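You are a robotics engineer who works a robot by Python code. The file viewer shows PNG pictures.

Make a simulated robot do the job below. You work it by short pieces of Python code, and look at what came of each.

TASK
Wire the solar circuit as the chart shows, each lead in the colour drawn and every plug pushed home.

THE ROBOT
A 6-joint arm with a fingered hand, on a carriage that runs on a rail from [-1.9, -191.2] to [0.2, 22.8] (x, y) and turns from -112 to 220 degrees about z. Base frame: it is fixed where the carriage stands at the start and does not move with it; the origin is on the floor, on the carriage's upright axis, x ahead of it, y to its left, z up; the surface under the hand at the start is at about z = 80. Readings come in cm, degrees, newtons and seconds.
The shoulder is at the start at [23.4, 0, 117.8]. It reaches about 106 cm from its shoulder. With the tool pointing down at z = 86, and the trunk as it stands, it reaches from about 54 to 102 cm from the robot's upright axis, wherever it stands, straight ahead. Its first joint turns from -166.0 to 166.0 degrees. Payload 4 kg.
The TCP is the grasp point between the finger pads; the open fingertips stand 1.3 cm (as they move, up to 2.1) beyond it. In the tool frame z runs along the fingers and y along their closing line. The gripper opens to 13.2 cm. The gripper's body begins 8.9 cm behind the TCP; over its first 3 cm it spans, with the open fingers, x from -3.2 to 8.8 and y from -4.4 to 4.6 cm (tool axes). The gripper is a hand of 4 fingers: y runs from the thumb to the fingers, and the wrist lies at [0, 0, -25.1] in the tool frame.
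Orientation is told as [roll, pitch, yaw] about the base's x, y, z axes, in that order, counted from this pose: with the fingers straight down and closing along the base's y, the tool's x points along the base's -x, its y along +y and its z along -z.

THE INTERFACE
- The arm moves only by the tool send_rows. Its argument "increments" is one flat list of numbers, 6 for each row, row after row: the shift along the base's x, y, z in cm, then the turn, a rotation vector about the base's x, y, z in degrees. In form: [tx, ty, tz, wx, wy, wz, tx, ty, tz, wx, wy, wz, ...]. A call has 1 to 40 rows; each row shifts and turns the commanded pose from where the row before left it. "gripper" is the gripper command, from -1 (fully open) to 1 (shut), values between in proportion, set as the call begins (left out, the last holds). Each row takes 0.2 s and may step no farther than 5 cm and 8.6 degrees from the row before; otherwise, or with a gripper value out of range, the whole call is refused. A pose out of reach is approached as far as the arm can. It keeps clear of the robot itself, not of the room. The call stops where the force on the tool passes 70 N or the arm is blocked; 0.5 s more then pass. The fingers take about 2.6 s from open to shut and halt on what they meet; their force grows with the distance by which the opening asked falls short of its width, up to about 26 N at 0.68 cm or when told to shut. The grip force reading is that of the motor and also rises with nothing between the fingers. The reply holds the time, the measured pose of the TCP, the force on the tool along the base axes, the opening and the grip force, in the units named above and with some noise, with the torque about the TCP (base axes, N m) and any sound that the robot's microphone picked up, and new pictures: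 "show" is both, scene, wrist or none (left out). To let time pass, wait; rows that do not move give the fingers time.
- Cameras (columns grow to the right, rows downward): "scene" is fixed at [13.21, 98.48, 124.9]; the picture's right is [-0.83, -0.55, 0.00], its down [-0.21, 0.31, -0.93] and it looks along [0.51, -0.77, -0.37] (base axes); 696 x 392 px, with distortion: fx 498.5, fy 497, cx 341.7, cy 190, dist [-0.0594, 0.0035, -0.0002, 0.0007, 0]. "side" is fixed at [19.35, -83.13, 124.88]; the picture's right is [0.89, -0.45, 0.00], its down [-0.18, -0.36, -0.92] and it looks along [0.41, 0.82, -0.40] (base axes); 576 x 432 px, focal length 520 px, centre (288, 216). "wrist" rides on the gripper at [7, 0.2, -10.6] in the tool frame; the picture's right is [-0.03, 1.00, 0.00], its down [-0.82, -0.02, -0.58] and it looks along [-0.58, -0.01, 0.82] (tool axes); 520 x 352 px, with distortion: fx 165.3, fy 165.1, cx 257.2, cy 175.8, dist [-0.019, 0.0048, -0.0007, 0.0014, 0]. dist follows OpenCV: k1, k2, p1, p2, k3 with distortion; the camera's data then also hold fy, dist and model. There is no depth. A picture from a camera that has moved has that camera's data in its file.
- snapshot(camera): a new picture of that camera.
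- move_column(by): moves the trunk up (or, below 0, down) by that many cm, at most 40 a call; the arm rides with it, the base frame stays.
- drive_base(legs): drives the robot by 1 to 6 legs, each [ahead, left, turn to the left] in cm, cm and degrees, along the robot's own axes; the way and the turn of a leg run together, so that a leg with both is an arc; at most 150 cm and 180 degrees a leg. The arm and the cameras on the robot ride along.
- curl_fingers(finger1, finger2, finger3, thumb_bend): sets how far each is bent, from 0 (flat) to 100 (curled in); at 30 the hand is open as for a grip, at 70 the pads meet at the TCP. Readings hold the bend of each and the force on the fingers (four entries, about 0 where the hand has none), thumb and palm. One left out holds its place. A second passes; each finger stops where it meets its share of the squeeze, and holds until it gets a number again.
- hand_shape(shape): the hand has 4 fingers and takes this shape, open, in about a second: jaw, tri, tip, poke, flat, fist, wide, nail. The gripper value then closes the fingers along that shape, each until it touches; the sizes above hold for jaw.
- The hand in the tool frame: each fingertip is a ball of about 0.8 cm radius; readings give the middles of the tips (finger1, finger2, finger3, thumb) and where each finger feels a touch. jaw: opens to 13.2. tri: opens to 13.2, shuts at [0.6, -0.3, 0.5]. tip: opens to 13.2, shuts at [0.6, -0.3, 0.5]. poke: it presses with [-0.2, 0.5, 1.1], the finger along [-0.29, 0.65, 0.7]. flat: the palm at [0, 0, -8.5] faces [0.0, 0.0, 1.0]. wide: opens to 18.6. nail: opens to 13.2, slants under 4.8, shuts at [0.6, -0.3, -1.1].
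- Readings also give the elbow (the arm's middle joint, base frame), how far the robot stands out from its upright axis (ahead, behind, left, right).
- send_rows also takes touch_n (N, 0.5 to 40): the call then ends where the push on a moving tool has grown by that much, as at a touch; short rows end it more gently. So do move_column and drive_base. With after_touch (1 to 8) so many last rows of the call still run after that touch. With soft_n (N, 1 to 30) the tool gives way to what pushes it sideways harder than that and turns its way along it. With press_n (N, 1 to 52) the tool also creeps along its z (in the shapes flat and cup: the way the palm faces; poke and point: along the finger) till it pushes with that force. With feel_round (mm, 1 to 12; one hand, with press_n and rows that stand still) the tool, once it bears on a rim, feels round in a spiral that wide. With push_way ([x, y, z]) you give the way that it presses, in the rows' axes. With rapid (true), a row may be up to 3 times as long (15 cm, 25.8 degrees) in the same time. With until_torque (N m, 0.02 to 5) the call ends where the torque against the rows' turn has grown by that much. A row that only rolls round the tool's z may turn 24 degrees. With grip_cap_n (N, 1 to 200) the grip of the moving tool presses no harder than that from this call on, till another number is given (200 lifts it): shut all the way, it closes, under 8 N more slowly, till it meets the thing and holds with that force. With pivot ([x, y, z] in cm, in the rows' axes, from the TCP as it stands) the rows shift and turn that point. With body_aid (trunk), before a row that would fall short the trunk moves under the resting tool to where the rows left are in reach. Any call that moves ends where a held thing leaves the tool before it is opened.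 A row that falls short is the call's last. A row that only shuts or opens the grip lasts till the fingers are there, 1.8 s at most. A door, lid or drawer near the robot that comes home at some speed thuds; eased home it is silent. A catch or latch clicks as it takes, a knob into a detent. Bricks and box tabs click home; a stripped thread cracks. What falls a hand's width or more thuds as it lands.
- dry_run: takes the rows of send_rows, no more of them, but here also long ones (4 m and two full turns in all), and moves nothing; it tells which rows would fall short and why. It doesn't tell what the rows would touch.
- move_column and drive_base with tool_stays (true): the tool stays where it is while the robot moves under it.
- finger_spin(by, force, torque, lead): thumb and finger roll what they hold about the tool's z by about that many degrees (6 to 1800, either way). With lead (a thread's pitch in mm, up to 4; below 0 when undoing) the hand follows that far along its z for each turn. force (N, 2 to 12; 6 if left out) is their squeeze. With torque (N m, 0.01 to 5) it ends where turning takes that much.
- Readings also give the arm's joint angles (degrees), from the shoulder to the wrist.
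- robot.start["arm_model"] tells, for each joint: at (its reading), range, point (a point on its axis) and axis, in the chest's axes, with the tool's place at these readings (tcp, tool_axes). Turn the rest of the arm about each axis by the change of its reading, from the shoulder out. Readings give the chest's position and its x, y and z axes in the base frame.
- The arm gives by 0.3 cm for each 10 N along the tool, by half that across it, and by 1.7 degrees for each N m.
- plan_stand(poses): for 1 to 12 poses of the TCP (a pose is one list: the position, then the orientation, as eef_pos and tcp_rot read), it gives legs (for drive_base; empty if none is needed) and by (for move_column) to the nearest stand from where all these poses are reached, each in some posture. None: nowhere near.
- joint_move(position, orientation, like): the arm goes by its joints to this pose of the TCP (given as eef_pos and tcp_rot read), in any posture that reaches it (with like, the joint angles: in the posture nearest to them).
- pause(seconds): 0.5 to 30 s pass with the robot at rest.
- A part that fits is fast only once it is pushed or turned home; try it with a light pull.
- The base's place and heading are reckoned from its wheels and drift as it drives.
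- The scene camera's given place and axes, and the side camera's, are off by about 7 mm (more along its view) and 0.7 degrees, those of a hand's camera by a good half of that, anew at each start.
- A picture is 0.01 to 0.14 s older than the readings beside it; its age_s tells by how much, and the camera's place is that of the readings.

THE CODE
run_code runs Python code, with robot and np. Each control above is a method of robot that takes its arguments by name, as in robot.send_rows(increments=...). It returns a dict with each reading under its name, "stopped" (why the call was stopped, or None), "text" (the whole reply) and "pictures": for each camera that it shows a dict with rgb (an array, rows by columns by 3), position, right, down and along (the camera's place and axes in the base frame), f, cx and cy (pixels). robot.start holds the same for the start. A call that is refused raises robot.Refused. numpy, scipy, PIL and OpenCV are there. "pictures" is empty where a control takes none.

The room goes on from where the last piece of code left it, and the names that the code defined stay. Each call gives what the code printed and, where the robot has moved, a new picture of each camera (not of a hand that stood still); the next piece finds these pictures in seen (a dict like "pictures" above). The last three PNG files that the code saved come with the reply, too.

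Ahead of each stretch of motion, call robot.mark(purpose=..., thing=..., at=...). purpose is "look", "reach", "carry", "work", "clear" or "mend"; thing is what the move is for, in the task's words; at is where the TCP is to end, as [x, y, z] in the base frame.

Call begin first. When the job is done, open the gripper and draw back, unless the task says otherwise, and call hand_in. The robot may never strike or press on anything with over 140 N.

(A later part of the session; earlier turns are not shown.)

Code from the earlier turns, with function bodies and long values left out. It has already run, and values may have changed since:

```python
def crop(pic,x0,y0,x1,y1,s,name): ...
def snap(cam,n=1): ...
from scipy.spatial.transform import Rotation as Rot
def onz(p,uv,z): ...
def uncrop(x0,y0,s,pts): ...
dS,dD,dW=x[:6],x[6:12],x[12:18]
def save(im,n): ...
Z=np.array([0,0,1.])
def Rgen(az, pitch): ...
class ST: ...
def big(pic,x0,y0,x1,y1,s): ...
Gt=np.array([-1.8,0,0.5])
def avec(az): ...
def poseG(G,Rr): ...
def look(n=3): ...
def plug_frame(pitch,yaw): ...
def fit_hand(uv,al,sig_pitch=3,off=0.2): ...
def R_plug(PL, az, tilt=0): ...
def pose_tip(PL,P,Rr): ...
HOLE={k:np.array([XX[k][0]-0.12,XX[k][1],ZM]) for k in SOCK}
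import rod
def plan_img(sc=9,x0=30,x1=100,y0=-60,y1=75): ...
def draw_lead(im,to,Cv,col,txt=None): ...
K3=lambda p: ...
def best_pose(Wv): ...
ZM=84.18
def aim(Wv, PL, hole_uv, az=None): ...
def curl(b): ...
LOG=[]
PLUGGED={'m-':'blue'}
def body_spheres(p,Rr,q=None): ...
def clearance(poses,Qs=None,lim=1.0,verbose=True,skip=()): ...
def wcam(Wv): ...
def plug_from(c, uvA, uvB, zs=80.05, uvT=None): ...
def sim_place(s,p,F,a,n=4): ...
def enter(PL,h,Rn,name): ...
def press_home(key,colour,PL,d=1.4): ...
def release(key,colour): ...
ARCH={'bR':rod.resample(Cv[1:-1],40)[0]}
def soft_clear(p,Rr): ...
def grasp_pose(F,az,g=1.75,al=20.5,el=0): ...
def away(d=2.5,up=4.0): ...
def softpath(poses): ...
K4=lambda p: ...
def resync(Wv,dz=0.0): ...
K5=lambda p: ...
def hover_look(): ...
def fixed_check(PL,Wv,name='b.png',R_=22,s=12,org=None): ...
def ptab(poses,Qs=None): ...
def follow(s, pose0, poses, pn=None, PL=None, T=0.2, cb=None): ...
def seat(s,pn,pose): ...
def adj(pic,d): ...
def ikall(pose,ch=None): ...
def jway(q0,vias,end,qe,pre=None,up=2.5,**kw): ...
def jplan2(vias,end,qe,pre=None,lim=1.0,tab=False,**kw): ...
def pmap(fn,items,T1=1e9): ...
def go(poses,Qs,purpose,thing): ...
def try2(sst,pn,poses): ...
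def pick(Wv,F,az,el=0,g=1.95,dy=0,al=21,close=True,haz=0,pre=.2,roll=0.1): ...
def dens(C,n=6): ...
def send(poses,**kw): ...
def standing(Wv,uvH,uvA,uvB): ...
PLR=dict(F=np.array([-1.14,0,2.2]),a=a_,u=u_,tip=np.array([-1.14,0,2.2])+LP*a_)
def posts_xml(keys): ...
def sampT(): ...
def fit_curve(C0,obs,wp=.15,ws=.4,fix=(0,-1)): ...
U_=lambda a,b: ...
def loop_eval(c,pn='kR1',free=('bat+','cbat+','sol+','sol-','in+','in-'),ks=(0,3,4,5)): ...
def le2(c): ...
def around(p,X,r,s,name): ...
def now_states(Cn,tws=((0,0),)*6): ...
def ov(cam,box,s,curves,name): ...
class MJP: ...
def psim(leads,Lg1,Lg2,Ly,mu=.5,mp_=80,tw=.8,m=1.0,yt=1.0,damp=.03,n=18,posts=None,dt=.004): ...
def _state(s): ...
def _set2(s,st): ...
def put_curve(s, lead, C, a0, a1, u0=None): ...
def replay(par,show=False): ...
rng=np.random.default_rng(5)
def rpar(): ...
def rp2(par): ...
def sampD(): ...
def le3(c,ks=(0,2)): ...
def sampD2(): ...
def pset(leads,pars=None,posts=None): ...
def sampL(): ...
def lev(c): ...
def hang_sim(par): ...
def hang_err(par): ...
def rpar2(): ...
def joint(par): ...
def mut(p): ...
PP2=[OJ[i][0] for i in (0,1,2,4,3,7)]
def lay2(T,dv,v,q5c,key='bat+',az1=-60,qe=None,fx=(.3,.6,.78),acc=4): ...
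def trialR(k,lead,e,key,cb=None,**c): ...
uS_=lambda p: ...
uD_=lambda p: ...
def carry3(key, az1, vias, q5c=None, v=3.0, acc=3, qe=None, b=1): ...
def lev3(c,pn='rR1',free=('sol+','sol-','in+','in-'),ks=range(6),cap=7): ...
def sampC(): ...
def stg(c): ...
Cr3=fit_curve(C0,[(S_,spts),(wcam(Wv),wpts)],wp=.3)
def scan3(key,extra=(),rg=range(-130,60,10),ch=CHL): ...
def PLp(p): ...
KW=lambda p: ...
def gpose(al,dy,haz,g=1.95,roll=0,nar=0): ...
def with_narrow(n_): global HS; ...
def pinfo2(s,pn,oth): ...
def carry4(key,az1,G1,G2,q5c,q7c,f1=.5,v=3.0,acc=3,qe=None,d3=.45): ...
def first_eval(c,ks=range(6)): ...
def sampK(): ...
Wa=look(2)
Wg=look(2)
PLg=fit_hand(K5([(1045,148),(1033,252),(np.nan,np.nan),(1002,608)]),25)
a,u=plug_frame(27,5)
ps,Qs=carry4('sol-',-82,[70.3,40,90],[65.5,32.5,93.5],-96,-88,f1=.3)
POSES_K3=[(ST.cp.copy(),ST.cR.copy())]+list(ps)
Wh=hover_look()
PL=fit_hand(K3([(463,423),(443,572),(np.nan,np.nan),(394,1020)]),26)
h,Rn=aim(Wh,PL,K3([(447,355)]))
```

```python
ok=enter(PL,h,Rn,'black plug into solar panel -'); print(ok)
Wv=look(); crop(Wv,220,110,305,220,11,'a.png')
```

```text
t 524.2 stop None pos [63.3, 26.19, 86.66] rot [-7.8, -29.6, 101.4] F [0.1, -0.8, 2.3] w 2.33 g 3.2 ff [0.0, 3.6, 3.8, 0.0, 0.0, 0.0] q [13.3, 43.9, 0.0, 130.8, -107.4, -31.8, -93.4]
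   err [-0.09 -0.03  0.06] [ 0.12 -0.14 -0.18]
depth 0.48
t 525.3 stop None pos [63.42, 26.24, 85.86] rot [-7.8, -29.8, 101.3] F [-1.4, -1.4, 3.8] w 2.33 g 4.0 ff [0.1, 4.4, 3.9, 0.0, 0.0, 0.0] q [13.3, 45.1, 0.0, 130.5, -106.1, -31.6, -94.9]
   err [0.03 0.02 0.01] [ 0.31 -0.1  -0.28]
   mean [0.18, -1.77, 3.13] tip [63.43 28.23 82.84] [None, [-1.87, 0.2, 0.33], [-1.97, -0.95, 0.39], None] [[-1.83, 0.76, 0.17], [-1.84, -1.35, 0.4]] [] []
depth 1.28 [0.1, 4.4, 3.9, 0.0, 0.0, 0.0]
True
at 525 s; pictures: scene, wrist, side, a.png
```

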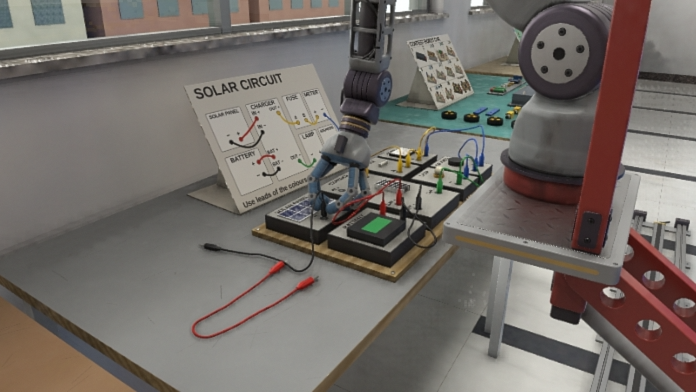

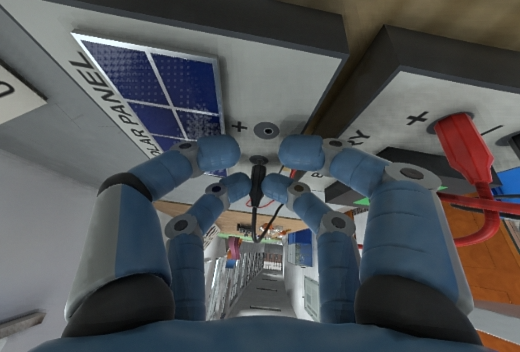

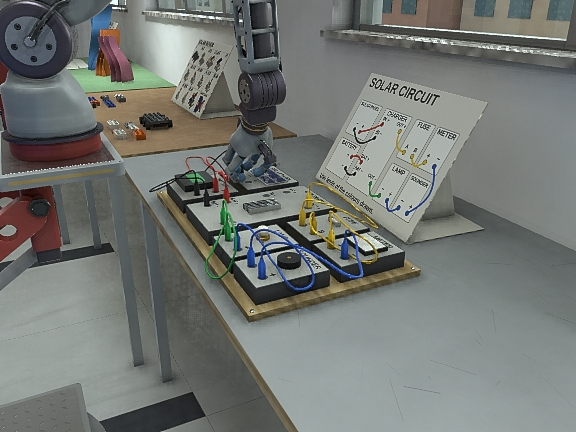

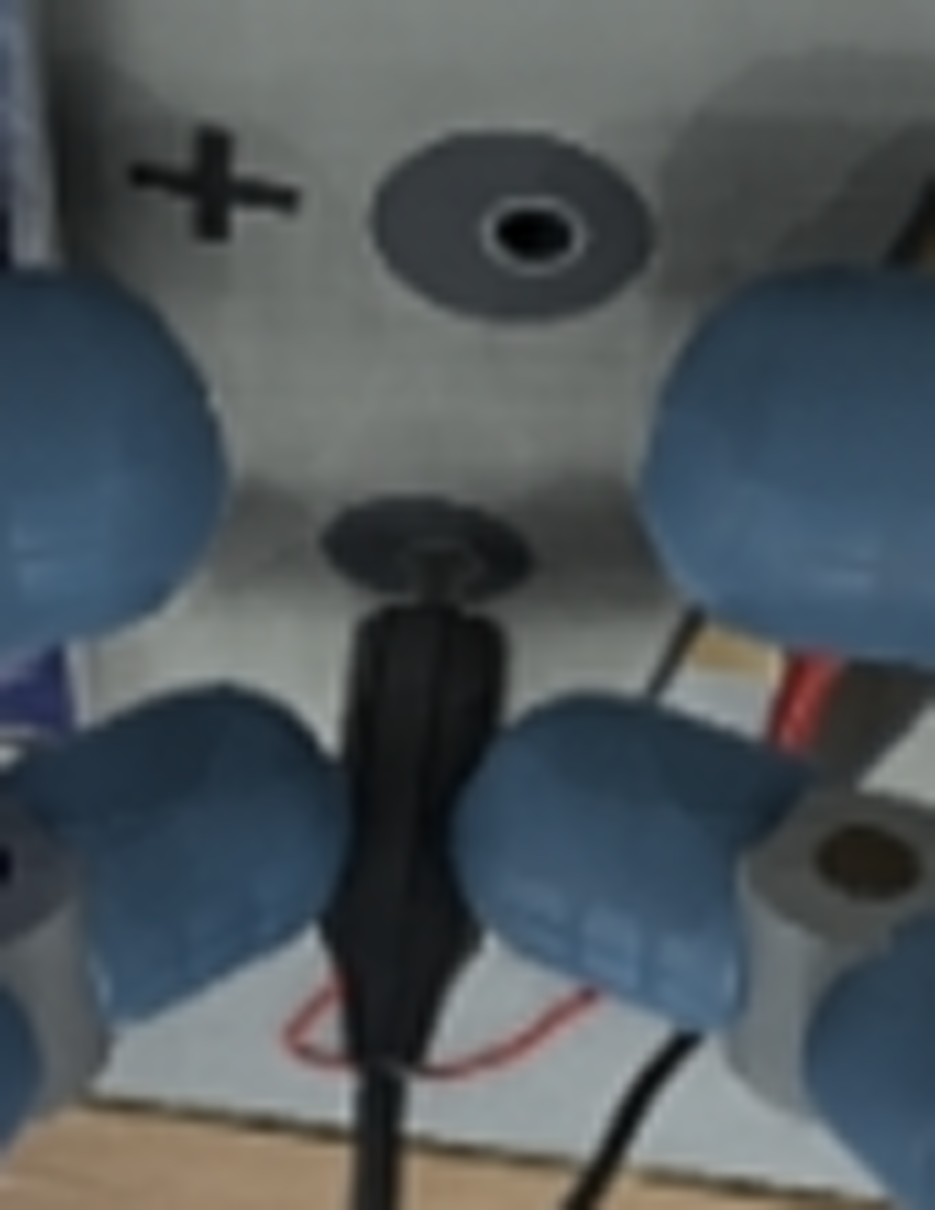

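```python
standing(Wv,K3([(438,568)])[0],K3([(433,605)])[0],K3([(384,1070)])[0])
heard,r=press_home('solar panel -','black',PL,d=1.5); print('HEARD',heard)
```

```text
bore [63.39 28.26 84.18] gap 0.56 lean fwd -4.5 side 0.5 taper end [63.31 28.57 88.12] res [-0.29 -0.03  0.04  0.  ]
curl 64.5 bend [70.0, 64.0, 64.0, 52.0] ff [0.0, 0.0, 0.0, 0.0, 0.1, 0.0] F [0.1, -0.74, 1.36] [[1.79, 1.7, -1.34], [-1.78, 1.74, 0.41], [-1.71, -1.97, 0.44], [1.87, -2.0, -1.12]] None None
t 527.7 stop None pos [63.49, 26.41, 87.52] rot [-0.2, -21.9, 98.0] F [-0.4, 0.2, 1.1] w 2.33 g 0.0 ff [0.1, 0.0, 0.0, 0.1, 0.0, 0.0] q [7.7, 40.8, 0.0, 128.8, -126.1, -26.5, -67.2]
   err [-0.15  0.04 -0.04] [-0.07 -0.2   0.2 ]
curl 71 bend [70.0, 68.0, 69.0, 100.0] ff [0.0, 8.5, 8.2, 0.0, 0.1, 0.0] F [-0.19, -0.04, 0.95] [[1.79, 1.7, -1.34], [-1.76, 1.01, 0.57], [-1.79, -0.98, 0.58], [1.87, -2.0, -1.12]] [None, [-1.83, 0.5, 0.75], [-1.71, -0.52, 0.68], None] None
   HEARD snap
t 530.4 stop None pos [63.7, 26.39, 86.43] rot [-0.2, -22.7, 97.9] F [-1.9, -1.0, 17.9] w 2.32 g 12.7 ff [0.0, 13.6, 10.4, 0.0, 0.0, 0.1] q [8.0, 42.4, 0.0, 128.3, -123.9, -26.6, -69.9]
   err [0.06 0.02 0.37] [ 0.72 -0.09  0.1 ]
   mean [-1.93, -0.21, 17.83] tip [63.41 27.93 83.17] [None, [-1.83, 0.63, 0.66], [-1.69, -0.53, 0.55], None] [[-1.82, 1.13, 0.45], [-1.88, -0.97, 0.44]] ['heard'] []
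HEARD ['snap']
at 530 s; pictures: scene, wrist, side, a.png
```

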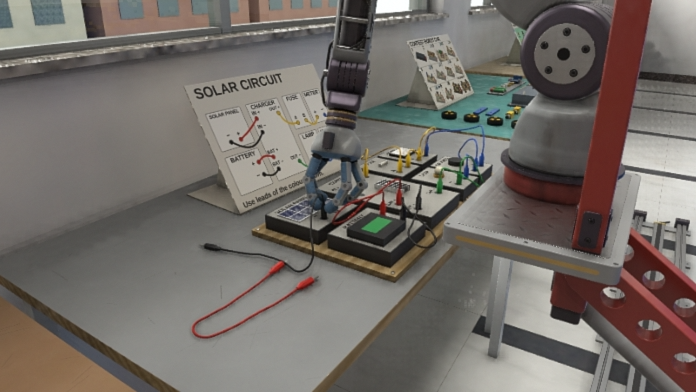

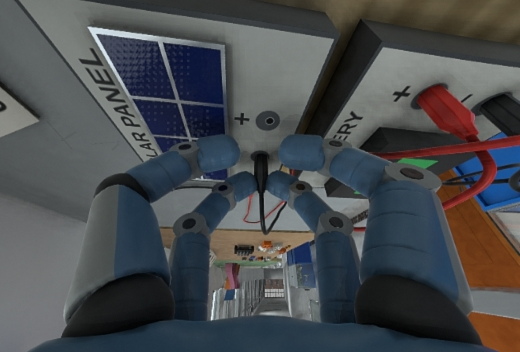

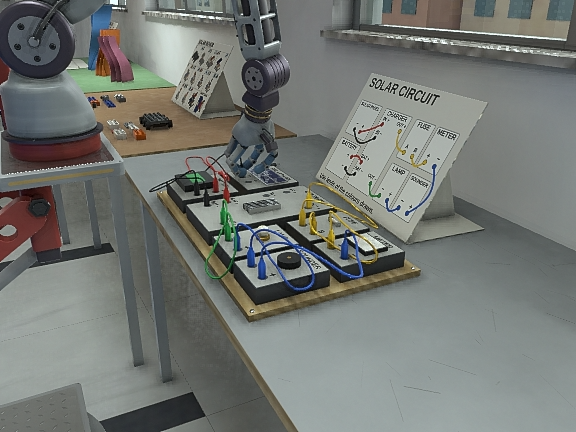

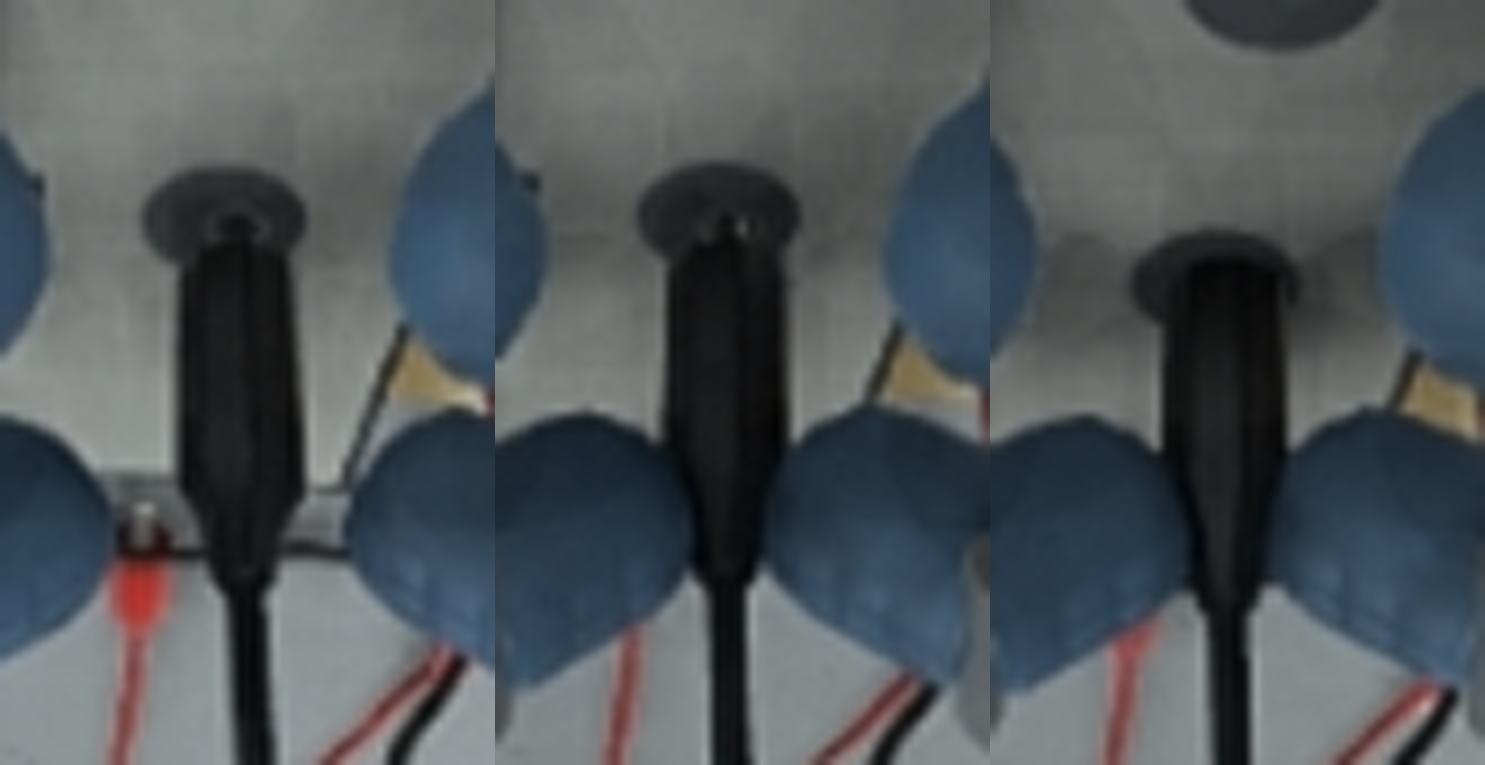

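```python
HOLE['sol-'][:2]=ST.h[:2]
Wv=release('sol-','black')
S_=adj(snap('scene',3),dS); D_=adj(snap('side',2),dD)
crop(S_,190,185,340,300,8,'a.png'); crop(Wv,215,140,315,250,10,'b.png'); print(onz(wcam(Wv),[(268,121)],ZM))
```

```text
t 531.5 stop None pos [63.68, 26.5, 87.15] rot [-0.1, -22.1, 97.8] F [-1.2, 0.3, -0.4] w 2.3 g 6.3 ff [0.1, 6.8, 5.9, 0.0, 0.0, 0.0] q [7.6, 41.4, 0.0, 128.6, -125.2, -26.4, -68.0]
   err [ 0.04  0.13 -0.01] [ 0.11 -0.08  0.04]
curl 64 bend [70.0, 64.0, 64.0, 52.0] ff [0.1, 0.0, 0.1, 0.0, 0.1, 0.1] F [-0.18, -0.05, -0.11] [[1.79, 1.7, -1.34], [-1.8, 1.88, 0.42], [-1.82, -1.8, 0.52], [1.87, -2.0, -1.12]] None None
[[63.37 24.72 84.18]]
at 532 s; pictures: scene, wrist, side, a.png, b.png
```

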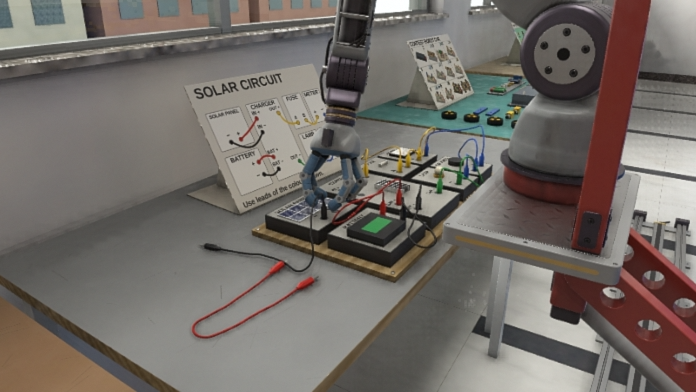

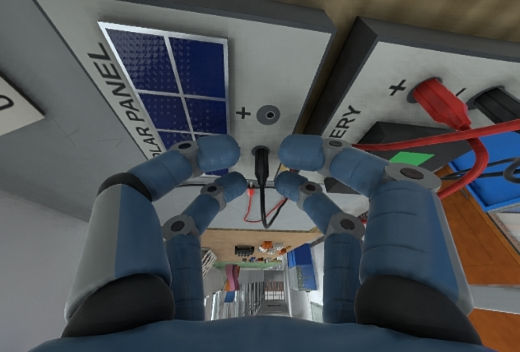

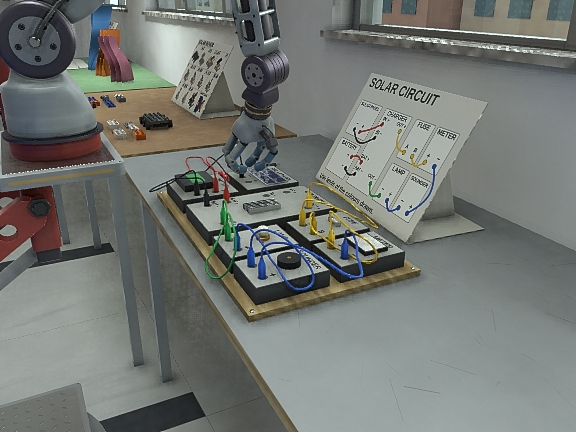

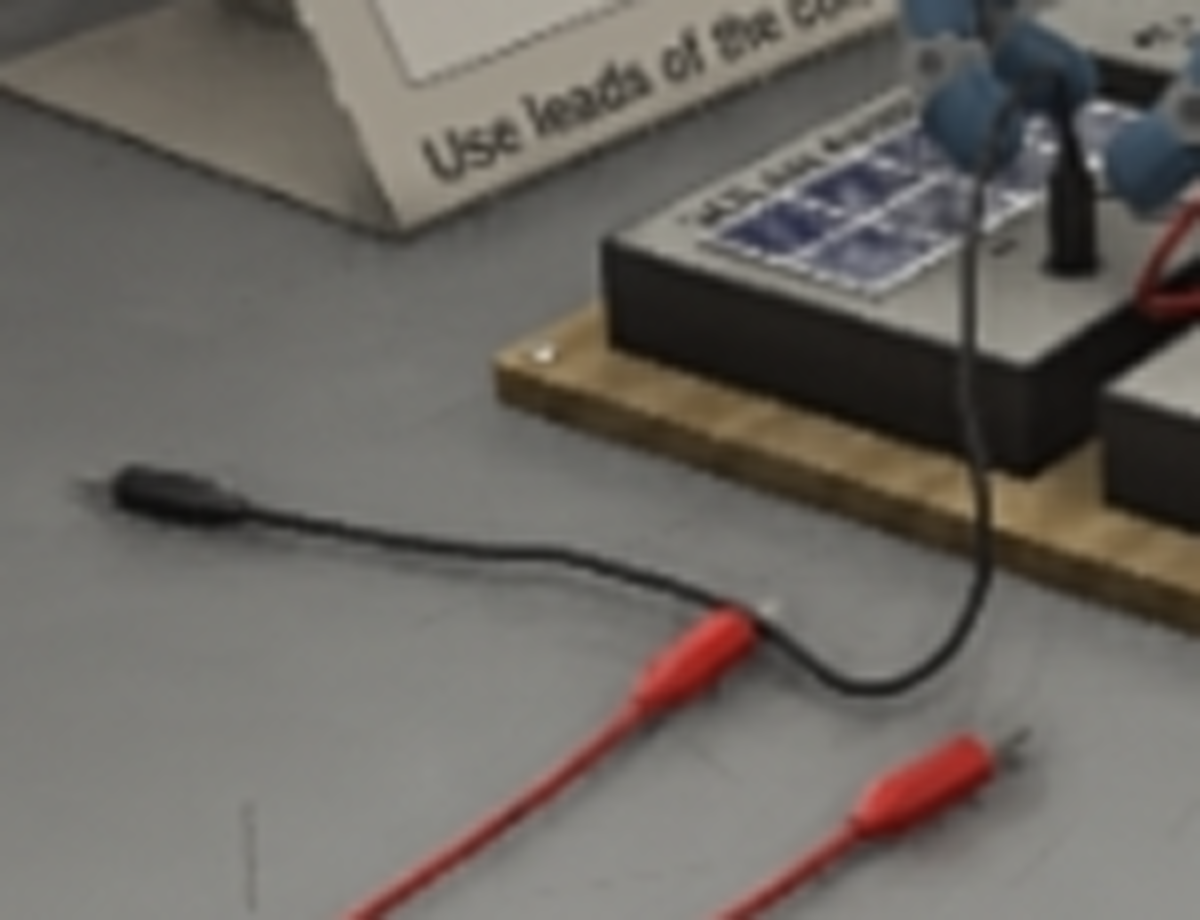

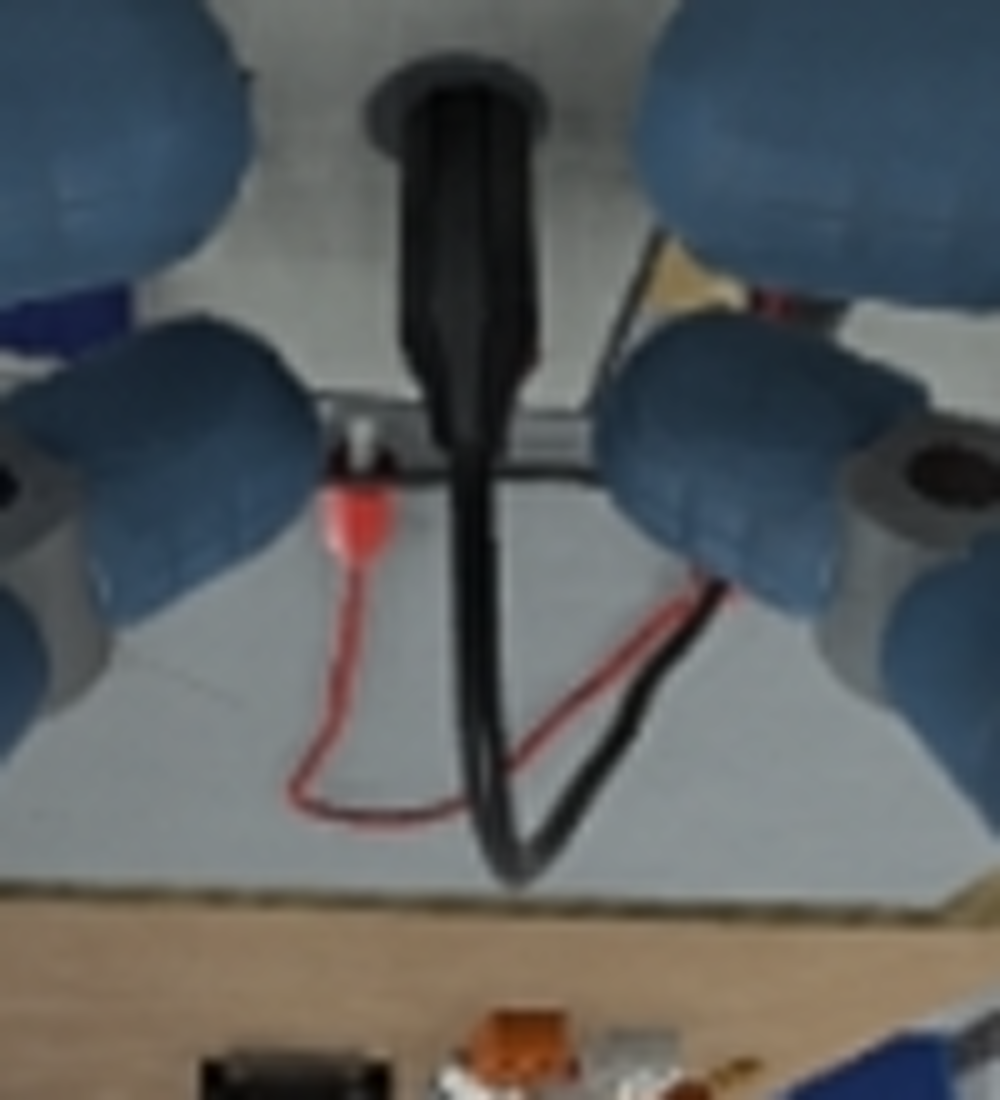

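```python
HOLE['sol+'][:2]=[63.35,24.55]
KS_=lambda p:np.array(uncrop(190,185,8,p))
Ff,Bf=onz(S_,KS_([(115,488),(243,510)]),80.6); azq=np.degrees(np.arctan2(*(Ff-Bf)[1::-1])); print(Ff,Bf,azq)
spts=KS_([(1068,130),(1055,85),(1020,95),(985,160),(970,260),(965,380),(980,490),(980,590),(940,660),(880,690),(820,665),(760,622),(660,582),(560,555),(440,547),(330,525)])
wpts=np.array(uncrop(215,140,10,[(470,480),(478,700),(500,850),(530,875),(580,790),(650,680),(715,590),(590,478),(400,473)]))
C0=np.array([[63.4,28.2,87.6],[63.3,28.8,89.6],[62.3,31.5,89],[61,35,86.7],[59.6,38,84.3],[58.6,40.5,82.2],[60,41.4,81.2],[63,40.7,81],[67,41.3,80.8],[71,42.8,80.4],Bf])
Ck2=fit_curve(C0,[(S_,spts),(wcam(Wv),wpts)],wp=.3); print(Ck2.round(1).tolist(), np.linalg.norm(np.diff(dens(Ck2),axis=0),axis=1).sum())
Fq=Ff.copy(); ARCH['own']=dens(Ck2[:7],3)
gp=grasp_pose(Fq,azq,g=1.95,al=25); print(ikall(gp),soft_clear(*gp)); clearance([gp],[None,ikall(gp)[0]],lim=2); print(ST.q)
_px=posts_xml
def posts_red(keys): return _px(keys)+''.join(f'<geom type="capsule" fromto="{rod.f(np.r_[a,b]/100)}" size="0.0018" friction="0.5"/>' for a,b in zip(Cr3[:-1],Cr3[1:]))
sv=PLUGGED.pop('sol-'); SG=[]
for k,par in enumerate(PP2):
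    posts_xml=posts_red if k in (0,1,3,4) else _px
    s=psim(['kL'],**par); s.hold('kL1'); p0=POSES_K3[0]; sim_place(s,'kL1',p0[0]+p0[1]@PLg['F'],p0[1]@PLg['a'],n=2)
    follow(s,p0,POSES_K3[1:],'kL1'); s.wait(.3); seat(s,'kL1',POSES_K3[-1]); sim_place(s,'kL1',HOLE['sol-'],-Z,n=2)
    F0,a0=s.plug('kL0'); s.hold('kL0'); sim_place(s,'kL0',Fq,avec(azq)); s.wait(.5)
    C=s.curve('kL'); print(k,F0.round(1),'%.1f'%np.linalg.norm(dens(C)[:,None]-dens(Ck2)[None],axis=2).min(0).mean(),C[11].round(1)); SG.append((s,s.state()))
PLUGGED['sol-']=sv; posts_xml=_px
```

```text
[79.74 43.82 80.6 ] [76.4  42.96 80.6 ] 14.512375412670153
[[63.4, 28.2, 87.6], [63.3, 28.9, 89.6], [62.5, 32.5, 89.8], [60.9, 35.5, 87.3], [58.7, 38.1, 84.2], [57.4, 40.1, 81.7], [58.9, 41.3, 80.5], [62.3, 40.9, 80.8], [66.8, 40.8, 81.1], [71.5, 41.9, 80.7], [76.4, 43.0, 80.6]] 38.02981095161173
[array([ -25.36,   66.54,  126.74, -169.96,   78.07,  -87.47]), array([-25.36,  66.54, 126.74,  10.04, -78.07,  92.53])] 1.7020962959698536
close: [(('dist', 'table'), (-0.05, 0)), (('tip', 'table'), (0.02, 0)), (('mid', 'table'), (0.72, 0)), (('prox', 'table'), (1.85, 0))]
[   7.7   41.3  128.6 -125.3  -26.4  -67.9]
0 [79.2 45.4 80.5] 1.0 [57.6 39.6 83.9]
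1 [79.5 44.1 80.5] 1.6 [58.3 40.4 85.9]
2 [79.5 44.5 80.5] 0.9 [57.9 39.4 84.2]
3 [80.  45.3 80.5] 1.1 [57.5 39.9 83.9]
4 [79.1 44.4 80.5] 1.9 [58.5 40.8 86.5]
5 [79.4 45.9 80.6] 0.6 [57.2 39.4 82.5]
at 532 s; pictures: none, as the robot has not moved
```

```python
gp=poseG(grasp_pose(Fq,azq,g=1.95,al=25)[0]+grasp_pose(Fq,azq,g=1.95,al=25)[1]@Gt,Rgen(azq-6,25)); qg=ikall(gp)[0]; print(qg)
REAL=(ST.cp.copy(),ST.cR.copy()); ST.cp,ST.cR=gp; q_now=qg.copy()
a,u=plug_frame(28,-5); PL=dict(F=np.array([-1.8,0,.4])+1.9*a-.22*u,a=a,u=u); PL['tip']=PL['F']+1.6*a
HOLE['in-'][:2]=[63.55,14.65]; HOLE['in+'][:2]=[68.55,14.65]
QE={a_:ikall(pose_tip(PL,HOLE['in-']+[0,0,1],R_plug(PL,a_)))[1] for a_ in (-104,-55)}; print(QE)
def carry5(key,az1,vias,q5c,q7c,v=3.4,acc=3):
    # vias: (G,q6); q5,q7 reach (q5c,q7c) by q6=12 and stay so till -12
    end=pose_tip(PL,HOLE[key]+[0,0,1.0],R_plug(PL,az1)); qe=QE[az1]; w0=q_now[3:]; vs=[]
    for G,q6 in vias:
        f=min(1,(w0[1]-q6)/(w0[1]-12)); vs.append((G,(w0[0]+(q5c-w0[0])*f,q6,w0[2]+(q7c-w0[2])*f)))
    ps,Qs=jway(q_now,vs,end,qe,pre=(ST.cp+[0,0,2.2],ST.cR),v=v,w=8.2,acc=acc); ps[-1]=end; return ps,Qs
def handclr(C,key,azs):
    out=[]
    for a_ in azs:
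        pose=pose_tip(PLR,HOLE[key]-[0,0,1.25],R_plug(PLR,a_)); P,rr,nm=body_spheres(*pose); out.append((np.linalg.norm(P[:,None]-C[None],axis=2)-rr[:,None]).min())
    return max(out)
def lev5(c,ks=range(6),pn='kL0'):
    ps,Qs=carry5(**c); out=[]
    if Qs[:,2].max()>145 or np.abs(Qs[:,3]).max()>163.5: return None
    for k in ks:
        C1,C2=try2(SG[k],pn,ps); Cd=dens(C2[2:-2]); Ch=dens(C1[8:-1])
        d=[np.linalg.norm(Cd[:,:2]-HOLE[f][:2],axis=1).min() for f in ('sol+','in+')]
        out.append((d[0],d[1],np.linalg.norm(Ch[:,:2]-HOLE[c['key']][:2],axis=1).min(),handclr(Cd,'sol+',(-90,-70,-50)),C2))
    sc=[min(o[0],3.5)+.7*min(o[1],4)+.5*min(o[2],3)+.5*min(o[3],1) for o in out]
    return np.mean(sc)+.5*min(sc)-.06*len(ps),out,len(ps)
def sampI():
    az1=int(rng.choice([-104,-104,-55])); qe=QE[az1]
    while True:
        G1=[rng.uniform(55,80),rng.uniform(22,46),rng.uniform(92,106)]; G2=[rng.uniform(46,72),rng.uniform(5,34),rng.uniform(96,108)]; G3=np.array(G2)+(HOLE['in-']+[0,0,11]-G2)*rng.uniform(.2,.7)+rng.normal(0,2,3)*[1,1,.3]
        if max(np.linalg.norm(np.array(G)+[0,0,1.5]-[63.4,28.2,87.6]) for G in (G1,G2))<29: break
    return dict(key='in-',az1=az1,vias=[(np.round(G1,1).tolist(),45),(np.round(G2,1).tolist(),12),(np.round(G3,1).tolist(),-12)],q5c=round(qe[3]+rng.uniform(0,12)),q7c=round(qe[5]-rng.uniform(0,15)))
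def stg5(c):
    o=lev5(c,ks=(5,0))
    return o if o is None or o[0]<8.5 else lev5(c)
OI=pmap(stg5,[sampI() for _ in range(600)],T1=150); print(len(OI)); OI.sort(key=lambda a:-(a[1][0]+(5 if len(a[1][1])==6 else 0)))
def showI(O,n=10):
    im,to=plan_img(14,40,85,-5,50)
    for i,(c,o) in enumerate(O[:n]):
        print(c['az1'],[v[0] for v in c['vias']],c['q5c'],c['q7c'],'%.1f'%o[0],o[2],'\n     ',[np.round(x[:4],1).tolist() for x in o[1]],[x[4][10].round(0).astype(int).tolist() for x in o[1]])
        if i<3:
            for x in o[1]: draw_lead(im,to,x[4],[(0,0,0),(0,0,255),(0,150,0)][i])
    save(im,'a.png')
showI(OI); ST.cp,ST.cR=REAL
```

```text
[ -28.96   66.43  125.84 -161.     76.56  -85.62]
{-104: array([  29.44,   42.65,  124.53, -132.04,  -35.57,  -59.16]), -55: array([  20.04,   47.46,  109.43, -164.45,  -50.16,  -66.66])}
31
-104 [[77.5, 23.8, 96.0], [63.9, 8.3, 100.3], [63.8, 12.6, 98.2]] -131 -66 8.8 24 
      [[3.0, 5.5, 11.2, 1.5], [3.0, 5.1, 8.7, 1.1], [2.8, 5.4, 11.0, 1.5], [3.8, 3.4, 12.0, 0.4], [2.3, 3.3, 5.7, -0.7], [4.2, 4.2, 9.8, 0.0]] [[51, 17, 89], [55, 19, 100], [51, 18, 93], [76, 25, 87], [68, 23, 102], [75, 25, 84]]
-104 [[75.0, 33.6, 92.9], [72.0, 26.5, 98.0], [64.9, 22.7, 96.8]] -129 -72 7.9 21 
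      [[3.0, 5.5, 11.2, 1.5], [3.0, 5.1, 8.6, 1.1], [2.8, 5.4, 11.0, 1.5], [3.4, 5.5, 11.7, 1.4], [0.2, 3.5, 5.7, -0.5], [3.9, 4.3, 10.7, 0.1]] [[51, 17, 89], [55, 19, 100], [51, 18, 93], [50, 19, 92], [65, 23, 103], [74, 26, 84]]
-104 [[71.1, 40.0, 92.6], [68.7, 24.0, 100.1], [64.5, 19.2, 97.5]] -122 -61 7.9 21 
      [[3.0, 5.5, 11.2, 1.5], [3.0, 5.1, 8.6, 1.1], [2.8, 5.4, 11.0, 1.5], [3.4, 5.5, 11.8, 1.4], [0.2, 3.5, 5.7, -0.5], [3.8, 4.1, 11.4, -0.1]] [[51, 17, 89], [55, 19, 100], [51, 18, 93], [50, 19, 92], [65, 23, 103], [75, 25, 85]]
-104 [[72.9, 40.3, 95.4], [69.1, 20.9, 96.9], [63.0, 16.3, 95.8]] -123 -74 7.8 22 
      [[3.0, 5.5, 11.3, 1.5], [3.0, 5.1, 8.7, 1.1], [2.8, 5.4, 11.0, 1.5], [3.4, 5.5, 11.6, 1.3], [0.2, 3.5, 5.7, -0.5], [4.2, 4.5, 10.6, 0.5]] [[51, 17, 89], [55, 19, 100], [51, 18, 93], [50, 19, 93], [65, 23, 103], [74, 26, 84]]
-104 [[75.2, 42.9, 94.1], [70.8, 33.5, 97.9], [63.4, 19.9, 95.3]] -130 -65 7.8 21 
      [[3.0, 5.5, 11.1, 1.5], [3.0, 5.1, 8.7, 1.1], [2.8, 5.4, 10.9, 1.5], [3.3, 5.5, 11.7, 1.4], [0.2, 3.5, 5.8, -0.5], [3.2, 5.6, 10.3, 0.3]] [[51, 17, 89], [55, 19, 100], [51, 18, 93], [50, 19, 92], [65, 23, 103], [51, 24, 87]]
-104 [[75.4, 33.3, 97.5], [68.6, 30.6, 96.2], [68.6, 26.2, 94.8]] -128 -65 7.8 21 
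      [[3.0, 5.5, 11.3, 1.5], [3.0, 5.1, 8.5, 1.1], [2.8, 5.4, 11.1, 1.5], [3.7, 3.2, 12.3, 0.6], [0.2, 3.5, 5.7, -0.5], [4.2, 4.6, 10.6, 0.5]] [[51, 18, 89], [55, 19, 100], [51, 18, 93], [76, 25, 86], [65, 23, 103], [74, 26, 84]]
-104 [[75.2, 32.1, 100.1], [65.7, 31.6, 98.2], [63.8, 25.1, 97.7]] -131 -63 7.8 22 
      [[3.0, 5.5, 11.2, 1.5], [3.0, 5.1, 8.6, 1.1], [2.8, 5.4, 11.0, 1.5], [3.4, 5.5, 11.8, 1.4], [0.2, 3.5, 5.7, -0.5], [3.7, 4.3, 10.7, -0.0]] [[51, 17, 89], [55, 19, 100], [51, 18, 93], [50, 19, 92], [65, 23, 103], [74, 26, 84]]
-104 [[74.7, 38.8, 97.0], [66.0, 30.4, 102.0], [67.1, 28.6, 100.2]] -132 -71 7.8 22 
      [[3.0, 5.5, 11.1, 1.5], [3.0, 5.1, 8.6, 1.1], [2.8, 5.4, 11.0, 1.5], [3.4, 5.5, 11.7, 1.4], [0.2, 3.5, 5.7, -0.5], [3.8, 4.3, 10.4, -0.1]] [[51, 17, 89], [55, 19, 100], [51, 18, 93], [50, 19, 92], [65, 23, 103], [74, 26, 84]]
-104 [[77.4, 39.3, 93.6], [64.9, 27.1, 98.5], [65.5, 18.5, 97.5]] -125 -64 7.8 22 
      [[3.0, 5.5, 11.2, 1.5], [3.0, 5.1, 8.6, 1.1], [2.8, 5.4, 11.0, 1.5], [3.4, 5.5, 11.8, 1.4], [0.2, 3.5, 5.7, -0.5], [3.8, 4.1, 12.5, -0.1]] [[51, 17, 89], [55, 19, 100], [51, 18, 93], [50, 19, 92], [65, 23, 103], [75, 25, 84]]
-104 [[74.1, 37.2, 102.1], [70.5, 21.4, 103.9], [65.1, 20.2, 100.4]] -125 -70 7.7 23 
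      [[3.0, 5.5, 11.2, 1.5], [3.0, 5.1, 8.6, 1.1], [2.8, 5.4, 11.0, 1.5], [3.4, 5.5, 11.7, 1.4], [0.2, 3.5, 5.7, -0.5], [3.9, 3.8, 10.3, 0.1]] [[51, 17, 89], [55, 19, 100], [51, 18, 93], [50, 19, 92], [65, 23, 103], [75, 25, 84]]
at 532 s; pictures: a.png
```

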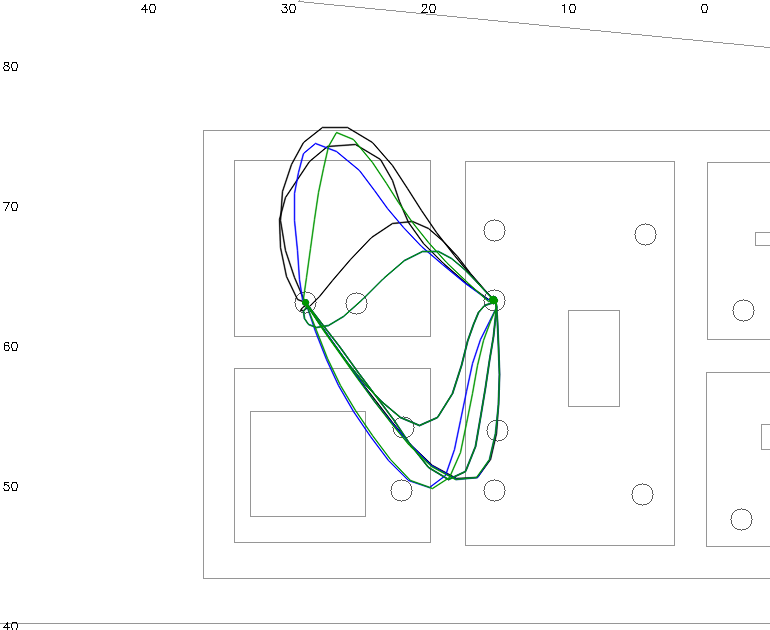

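```python
hp=(gp[0]+[0,0,3],gp[1]); qe=ikall(hp)[0]
poses,Qs=jplan2([([65.5,28,95],(-127,-11,-70)),([69,32,96],(-131,11,-73))],hp,qe,pre=away(1.2,4.0),up=2.5,v=3.3,w=8.2,acc=3,tab=True)
```

```text
rows 19 margin [135.  56.   9.   3.  40.  86.] q6 nearest 0: 3.3 end [ -29.   62.  129. -161.   75.  -86.]
close: [(('tip', 'plug sol-'), (0.67, 0))]
soft [1, 2, 3, 3, 4, 4, 5, 6, 6, 6, 7, 6, 7, 7, 7, 7, 7, 6, 5]
0 [63.5  27.96 88.4 ] [-82. 112.] roll -0 [   8.   40.  129. -128.  -27.  -66.]
1 [63.72 27.49 90.42] [-82. 111.] roll -1 [   8.   37.  129. -131.  -28.  -63.]
2 [64.46 27.56 92.47] [-79. 106.] roll -6 [   6.   32.  132. -131.  -23.  -64.]
3 [65.12 27.89 93.71] [-75. 100.] roll -10 [   2.   28.  134. -129.  -16.  -67.]
4 [65.78 28.31 94.58] [-71.  94.] roll -14 [  -1.   26.  136. -128.  -10.  -70.]
5 [66.64 29.1  94.89] [-65.  87.] roll -16 [  -5.   25.  137. -128.   -3.  -71.]
6 [67.69 30.24 95.19] [-58.  80.] roll -17 [  -9.   25.  138. -130.    3.  -72.]
7 [68.69 31.43 95.41] [-51.  73.] roll -18 [ -13.   25.  138. -131.    9.  -73.]
8 [69.62 32.49 95.04] [-44.  67.] roll -18 [ -17.   27.  138. -133.   15.  -74.]
9 [70.49 33.55 94.25] [-37.  61.] roll -16 [ -19.   29.  138. -136.   21.  -75.]
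10 [71.38 34.68 93.37] [-30.  56.] roll -14 [ -22.   32.  137. -139.   27.  -77.]
11 [72.34 35.81 92.4 ] [-23.  51.] roll -12 [ -24.   35.  137. -142.   34.  -78.]
12 [73.29 37.06 91.41] [-17.  46.] roll -10 [ -26.   39.  137. -145.   40.  -79.]
13 [74.35 38.36 90.35] [-10.  42.] roll -8 [ -27.   43.  136. -148.   47.  -81.]
14 [75.42 39.76 89.21] [-4. 37.] roll -5 [ -28.   47.  135. -152.   55.  -83.]
15 [76.54 41.21 88.04] [ 1. 32.] roll -3 [ -29.   51.  133. -155.   62.  -84.]
16 [77.54 42.61 86.58] [ 6. 27.] roll -1 [ -29.   56.  131. -159.   70.  -86.]
17 [77.83 43.21 84.86] [ 8. 25.] roll -0 [ -29.   60.  129. -160.   74.  -86.]
18 [77.85 43.34 83.82] [ 9. 25.] roll 0 [ -29.   62.  129. -161.   75.  -86.]
at 532 s; pictures: none, as the robot has not moved
```

```python
r=go(poses,Qs,'reach','black lead second plug')
Wv=look(); crop(Wv,225,135,305,225,12,'a.png')
```

```text
dry: every row is in reach
fingertips at the last pose, as now bent (base frame): [[78.0, 41.6, 87.8], [78.1, 41.7, 83.7], [77.5, 45.2, 83.7], [77.6, 45.4, 87.7]]
t 536.7 stop None pos [78.18, 43.47, 85.59] rot [-0.1, 64.9, -171.8] F [0.9, 0.1, -0.1] w 2.31 g 0.1 ff [0.0, 0.1, 0.1, 0.0, 0.0, 0.1] q [-28.6, 61.9, 0.0, 128.3, -160.8, 74.4, -86.2]
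   err [ 0.02  0.09 -0.07] [ 0.03  0.11 -0.22]
at 537 s; pictures: scene, wrist, side, a.png
```

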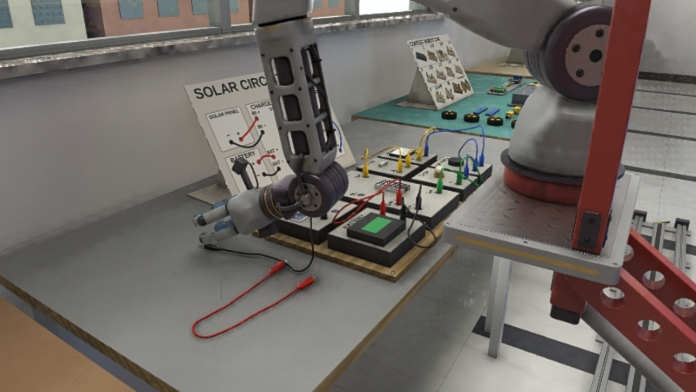

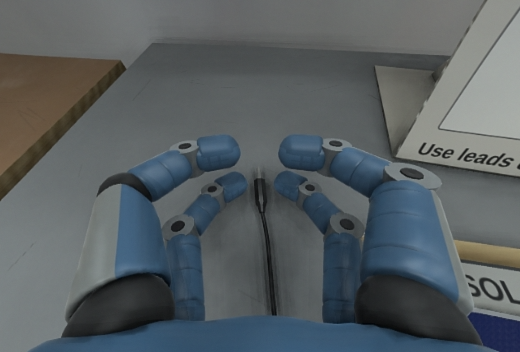

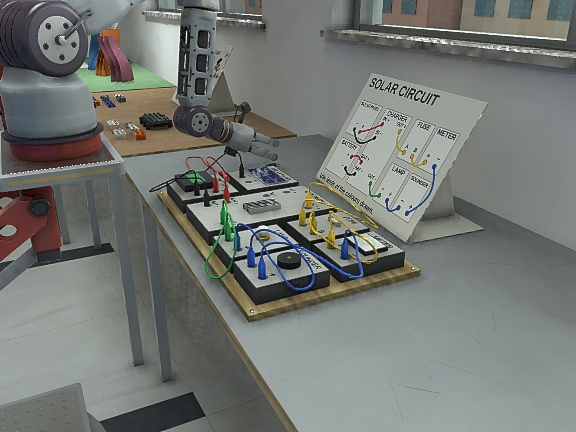

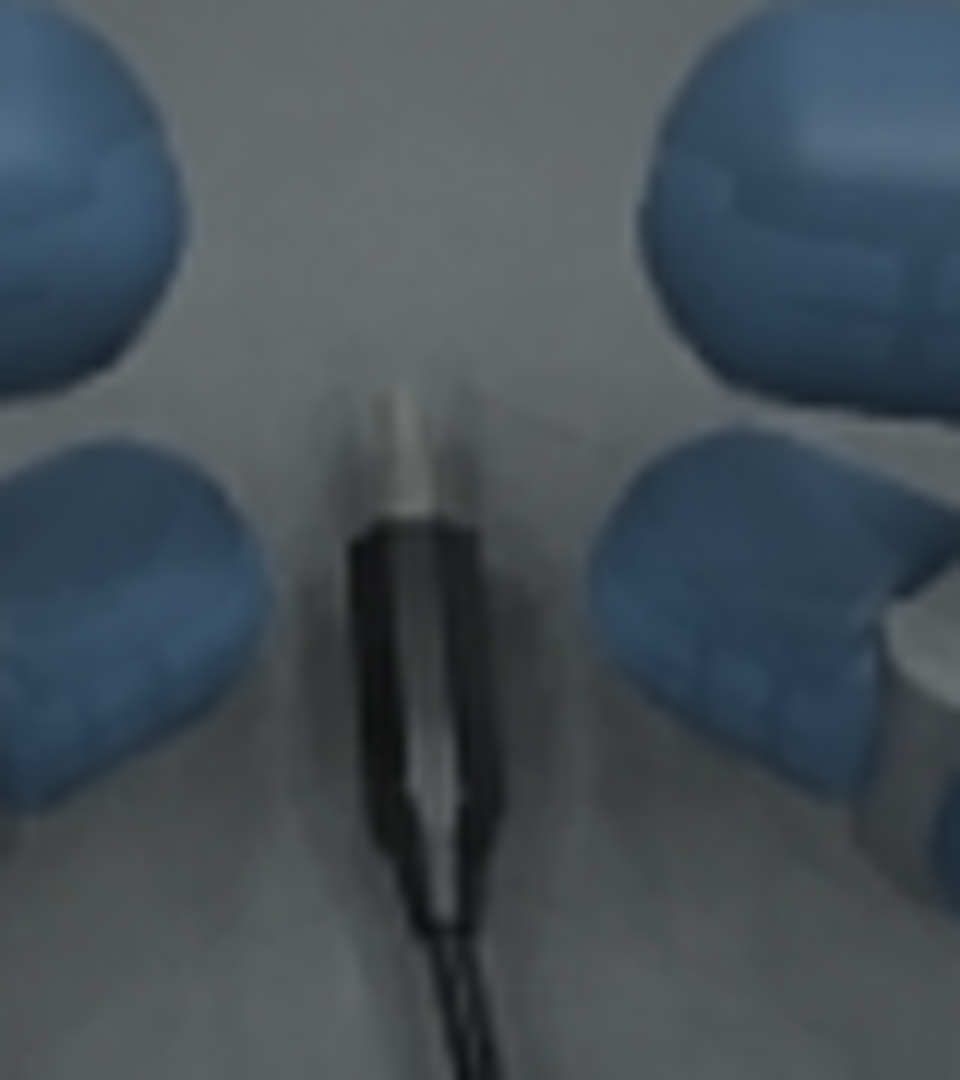

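```python
Fq,azq=plug_from(wcam(Wv),K4([(412,520)]),K4([(447,937)]),zs=80.05,uvT=K4([(401,385)]))
haz=min(0,9-azq); print(haz)
robot.mark(purpose='reach',thing='black lead second plug',at=list(grasp_pose(Fq,azq,g=1.95,al=24)[0]))
Wg=pick(Wv,Fq,azq,al=24,dy=0.0,haz=haz,roll=-0.5,close=False,pre=0.12)
```

```text
pin 1.65 F [79.77 43.93 80.6 ] az 11.9 len 3.43
-2.9109695492419085
close: [(('dist', 'table'), (0.02, 0)), (('tip', 'table'), (0.1, 0))]
t 540.4 stop None pos [78.11, 43.83, 82.77] rot [0.4, 66.1, -170.7] F [-0.3, 2.8, 6.1] w 2.3 g 3.7 ff [0.0, 0.0, 6.6, 0.0, 0.0, 0.0] q [-29.0, 66.9, 0.0, 125.7, -161.0, 78.0, -85.7]
   err [-0.05  0.33  0.63] [ 0.33  0.23 -0.11]
G [77.84 43.78 80.92] mean [-1.27, 0.95, 4.99] [None, None, [-2.3, -1.62, 1.65], None]
NOT CLOSED
at 540 s; pictures: scene, wrist, side, a.png
```

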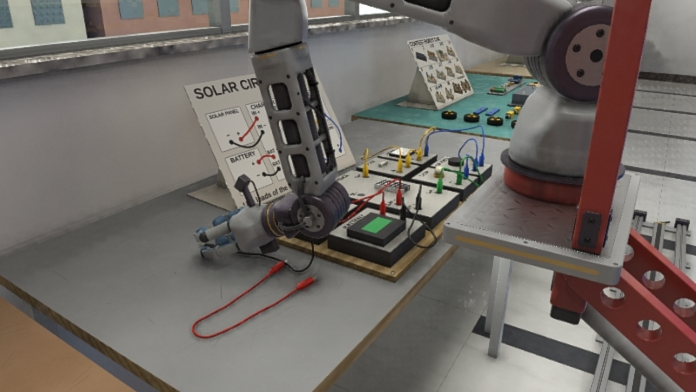

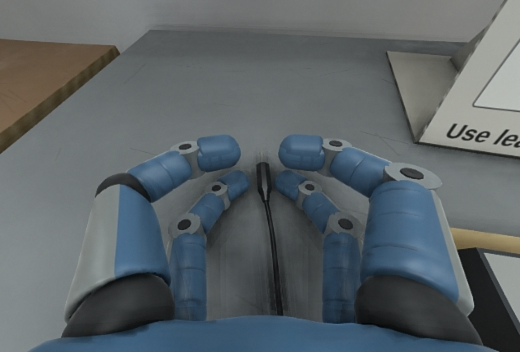

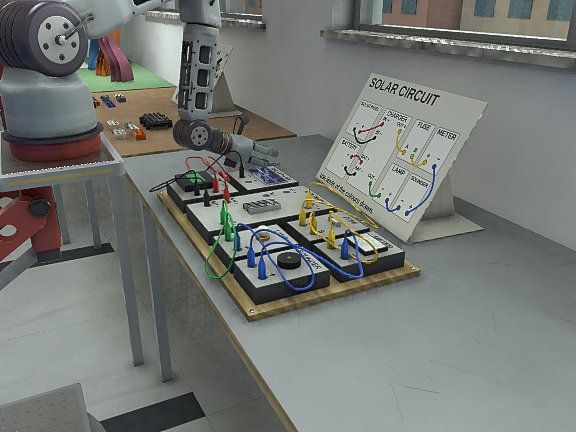

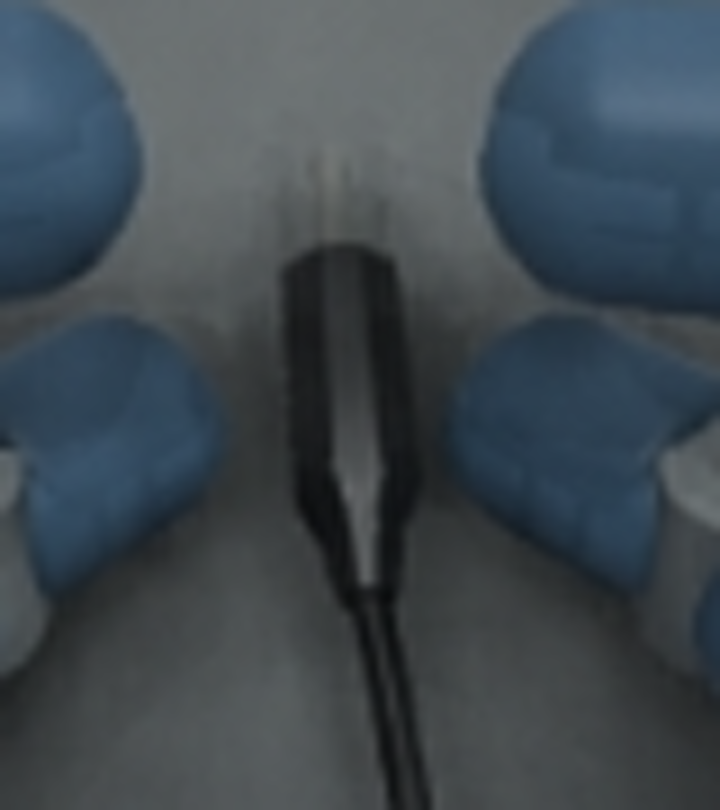

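```python
pb,Rb=best_pose(Wg); ft=np.array(LOG[-1]['fingertips']); print(ft[1:3], (pb+ft@Rb.T)[1:3], np.degrees(np.arcsin(Rb[2,1])))
G=ST.cp+ST.cR@Gt; Rn=Rot.from_rotvec(np.radians(1.0)*avec(azq)).as_matrix()@ST.cR
pz_=poseG(G,Rn); r=send([pz_,pz_]); print(r.get('mean force'),r.get('touch'),r['fingertips'])
```

```text
[[-1.87  1.81  0.63]
 [-1.8  -1.67  0.71]] [[78.14 42.   80.84]
 [77.69 45.45 80.87]] 0.13395598073457135
t 541.4 stop None pos [78.27, 43.58, 82.71] rot [-1.2, 66.1, -172.0] F [0.8, 0.5, 4.1] w 2.34 g 1.8 ff [0.0, 1.1, 2.4, 0.0, 0.1, 0.0] q [-28.6, 67.0, 0.0, 125.6, -161.7, 78.1, -85.2]
   err [ 0.24 -0.21  0.01] [-0.01  0.13  0.06]
None [None, [-2.22, 1.87, 1.41], [-2.33, -1.88, 1.48], None] [[1.79, 1.7, -1.34], [-1.77, 1.91, 0.49], [-1.83, -2.0, 0.64], [1.87, -2.0, -1.12]]
at 541 s; pictures: scene, wrist, side
```

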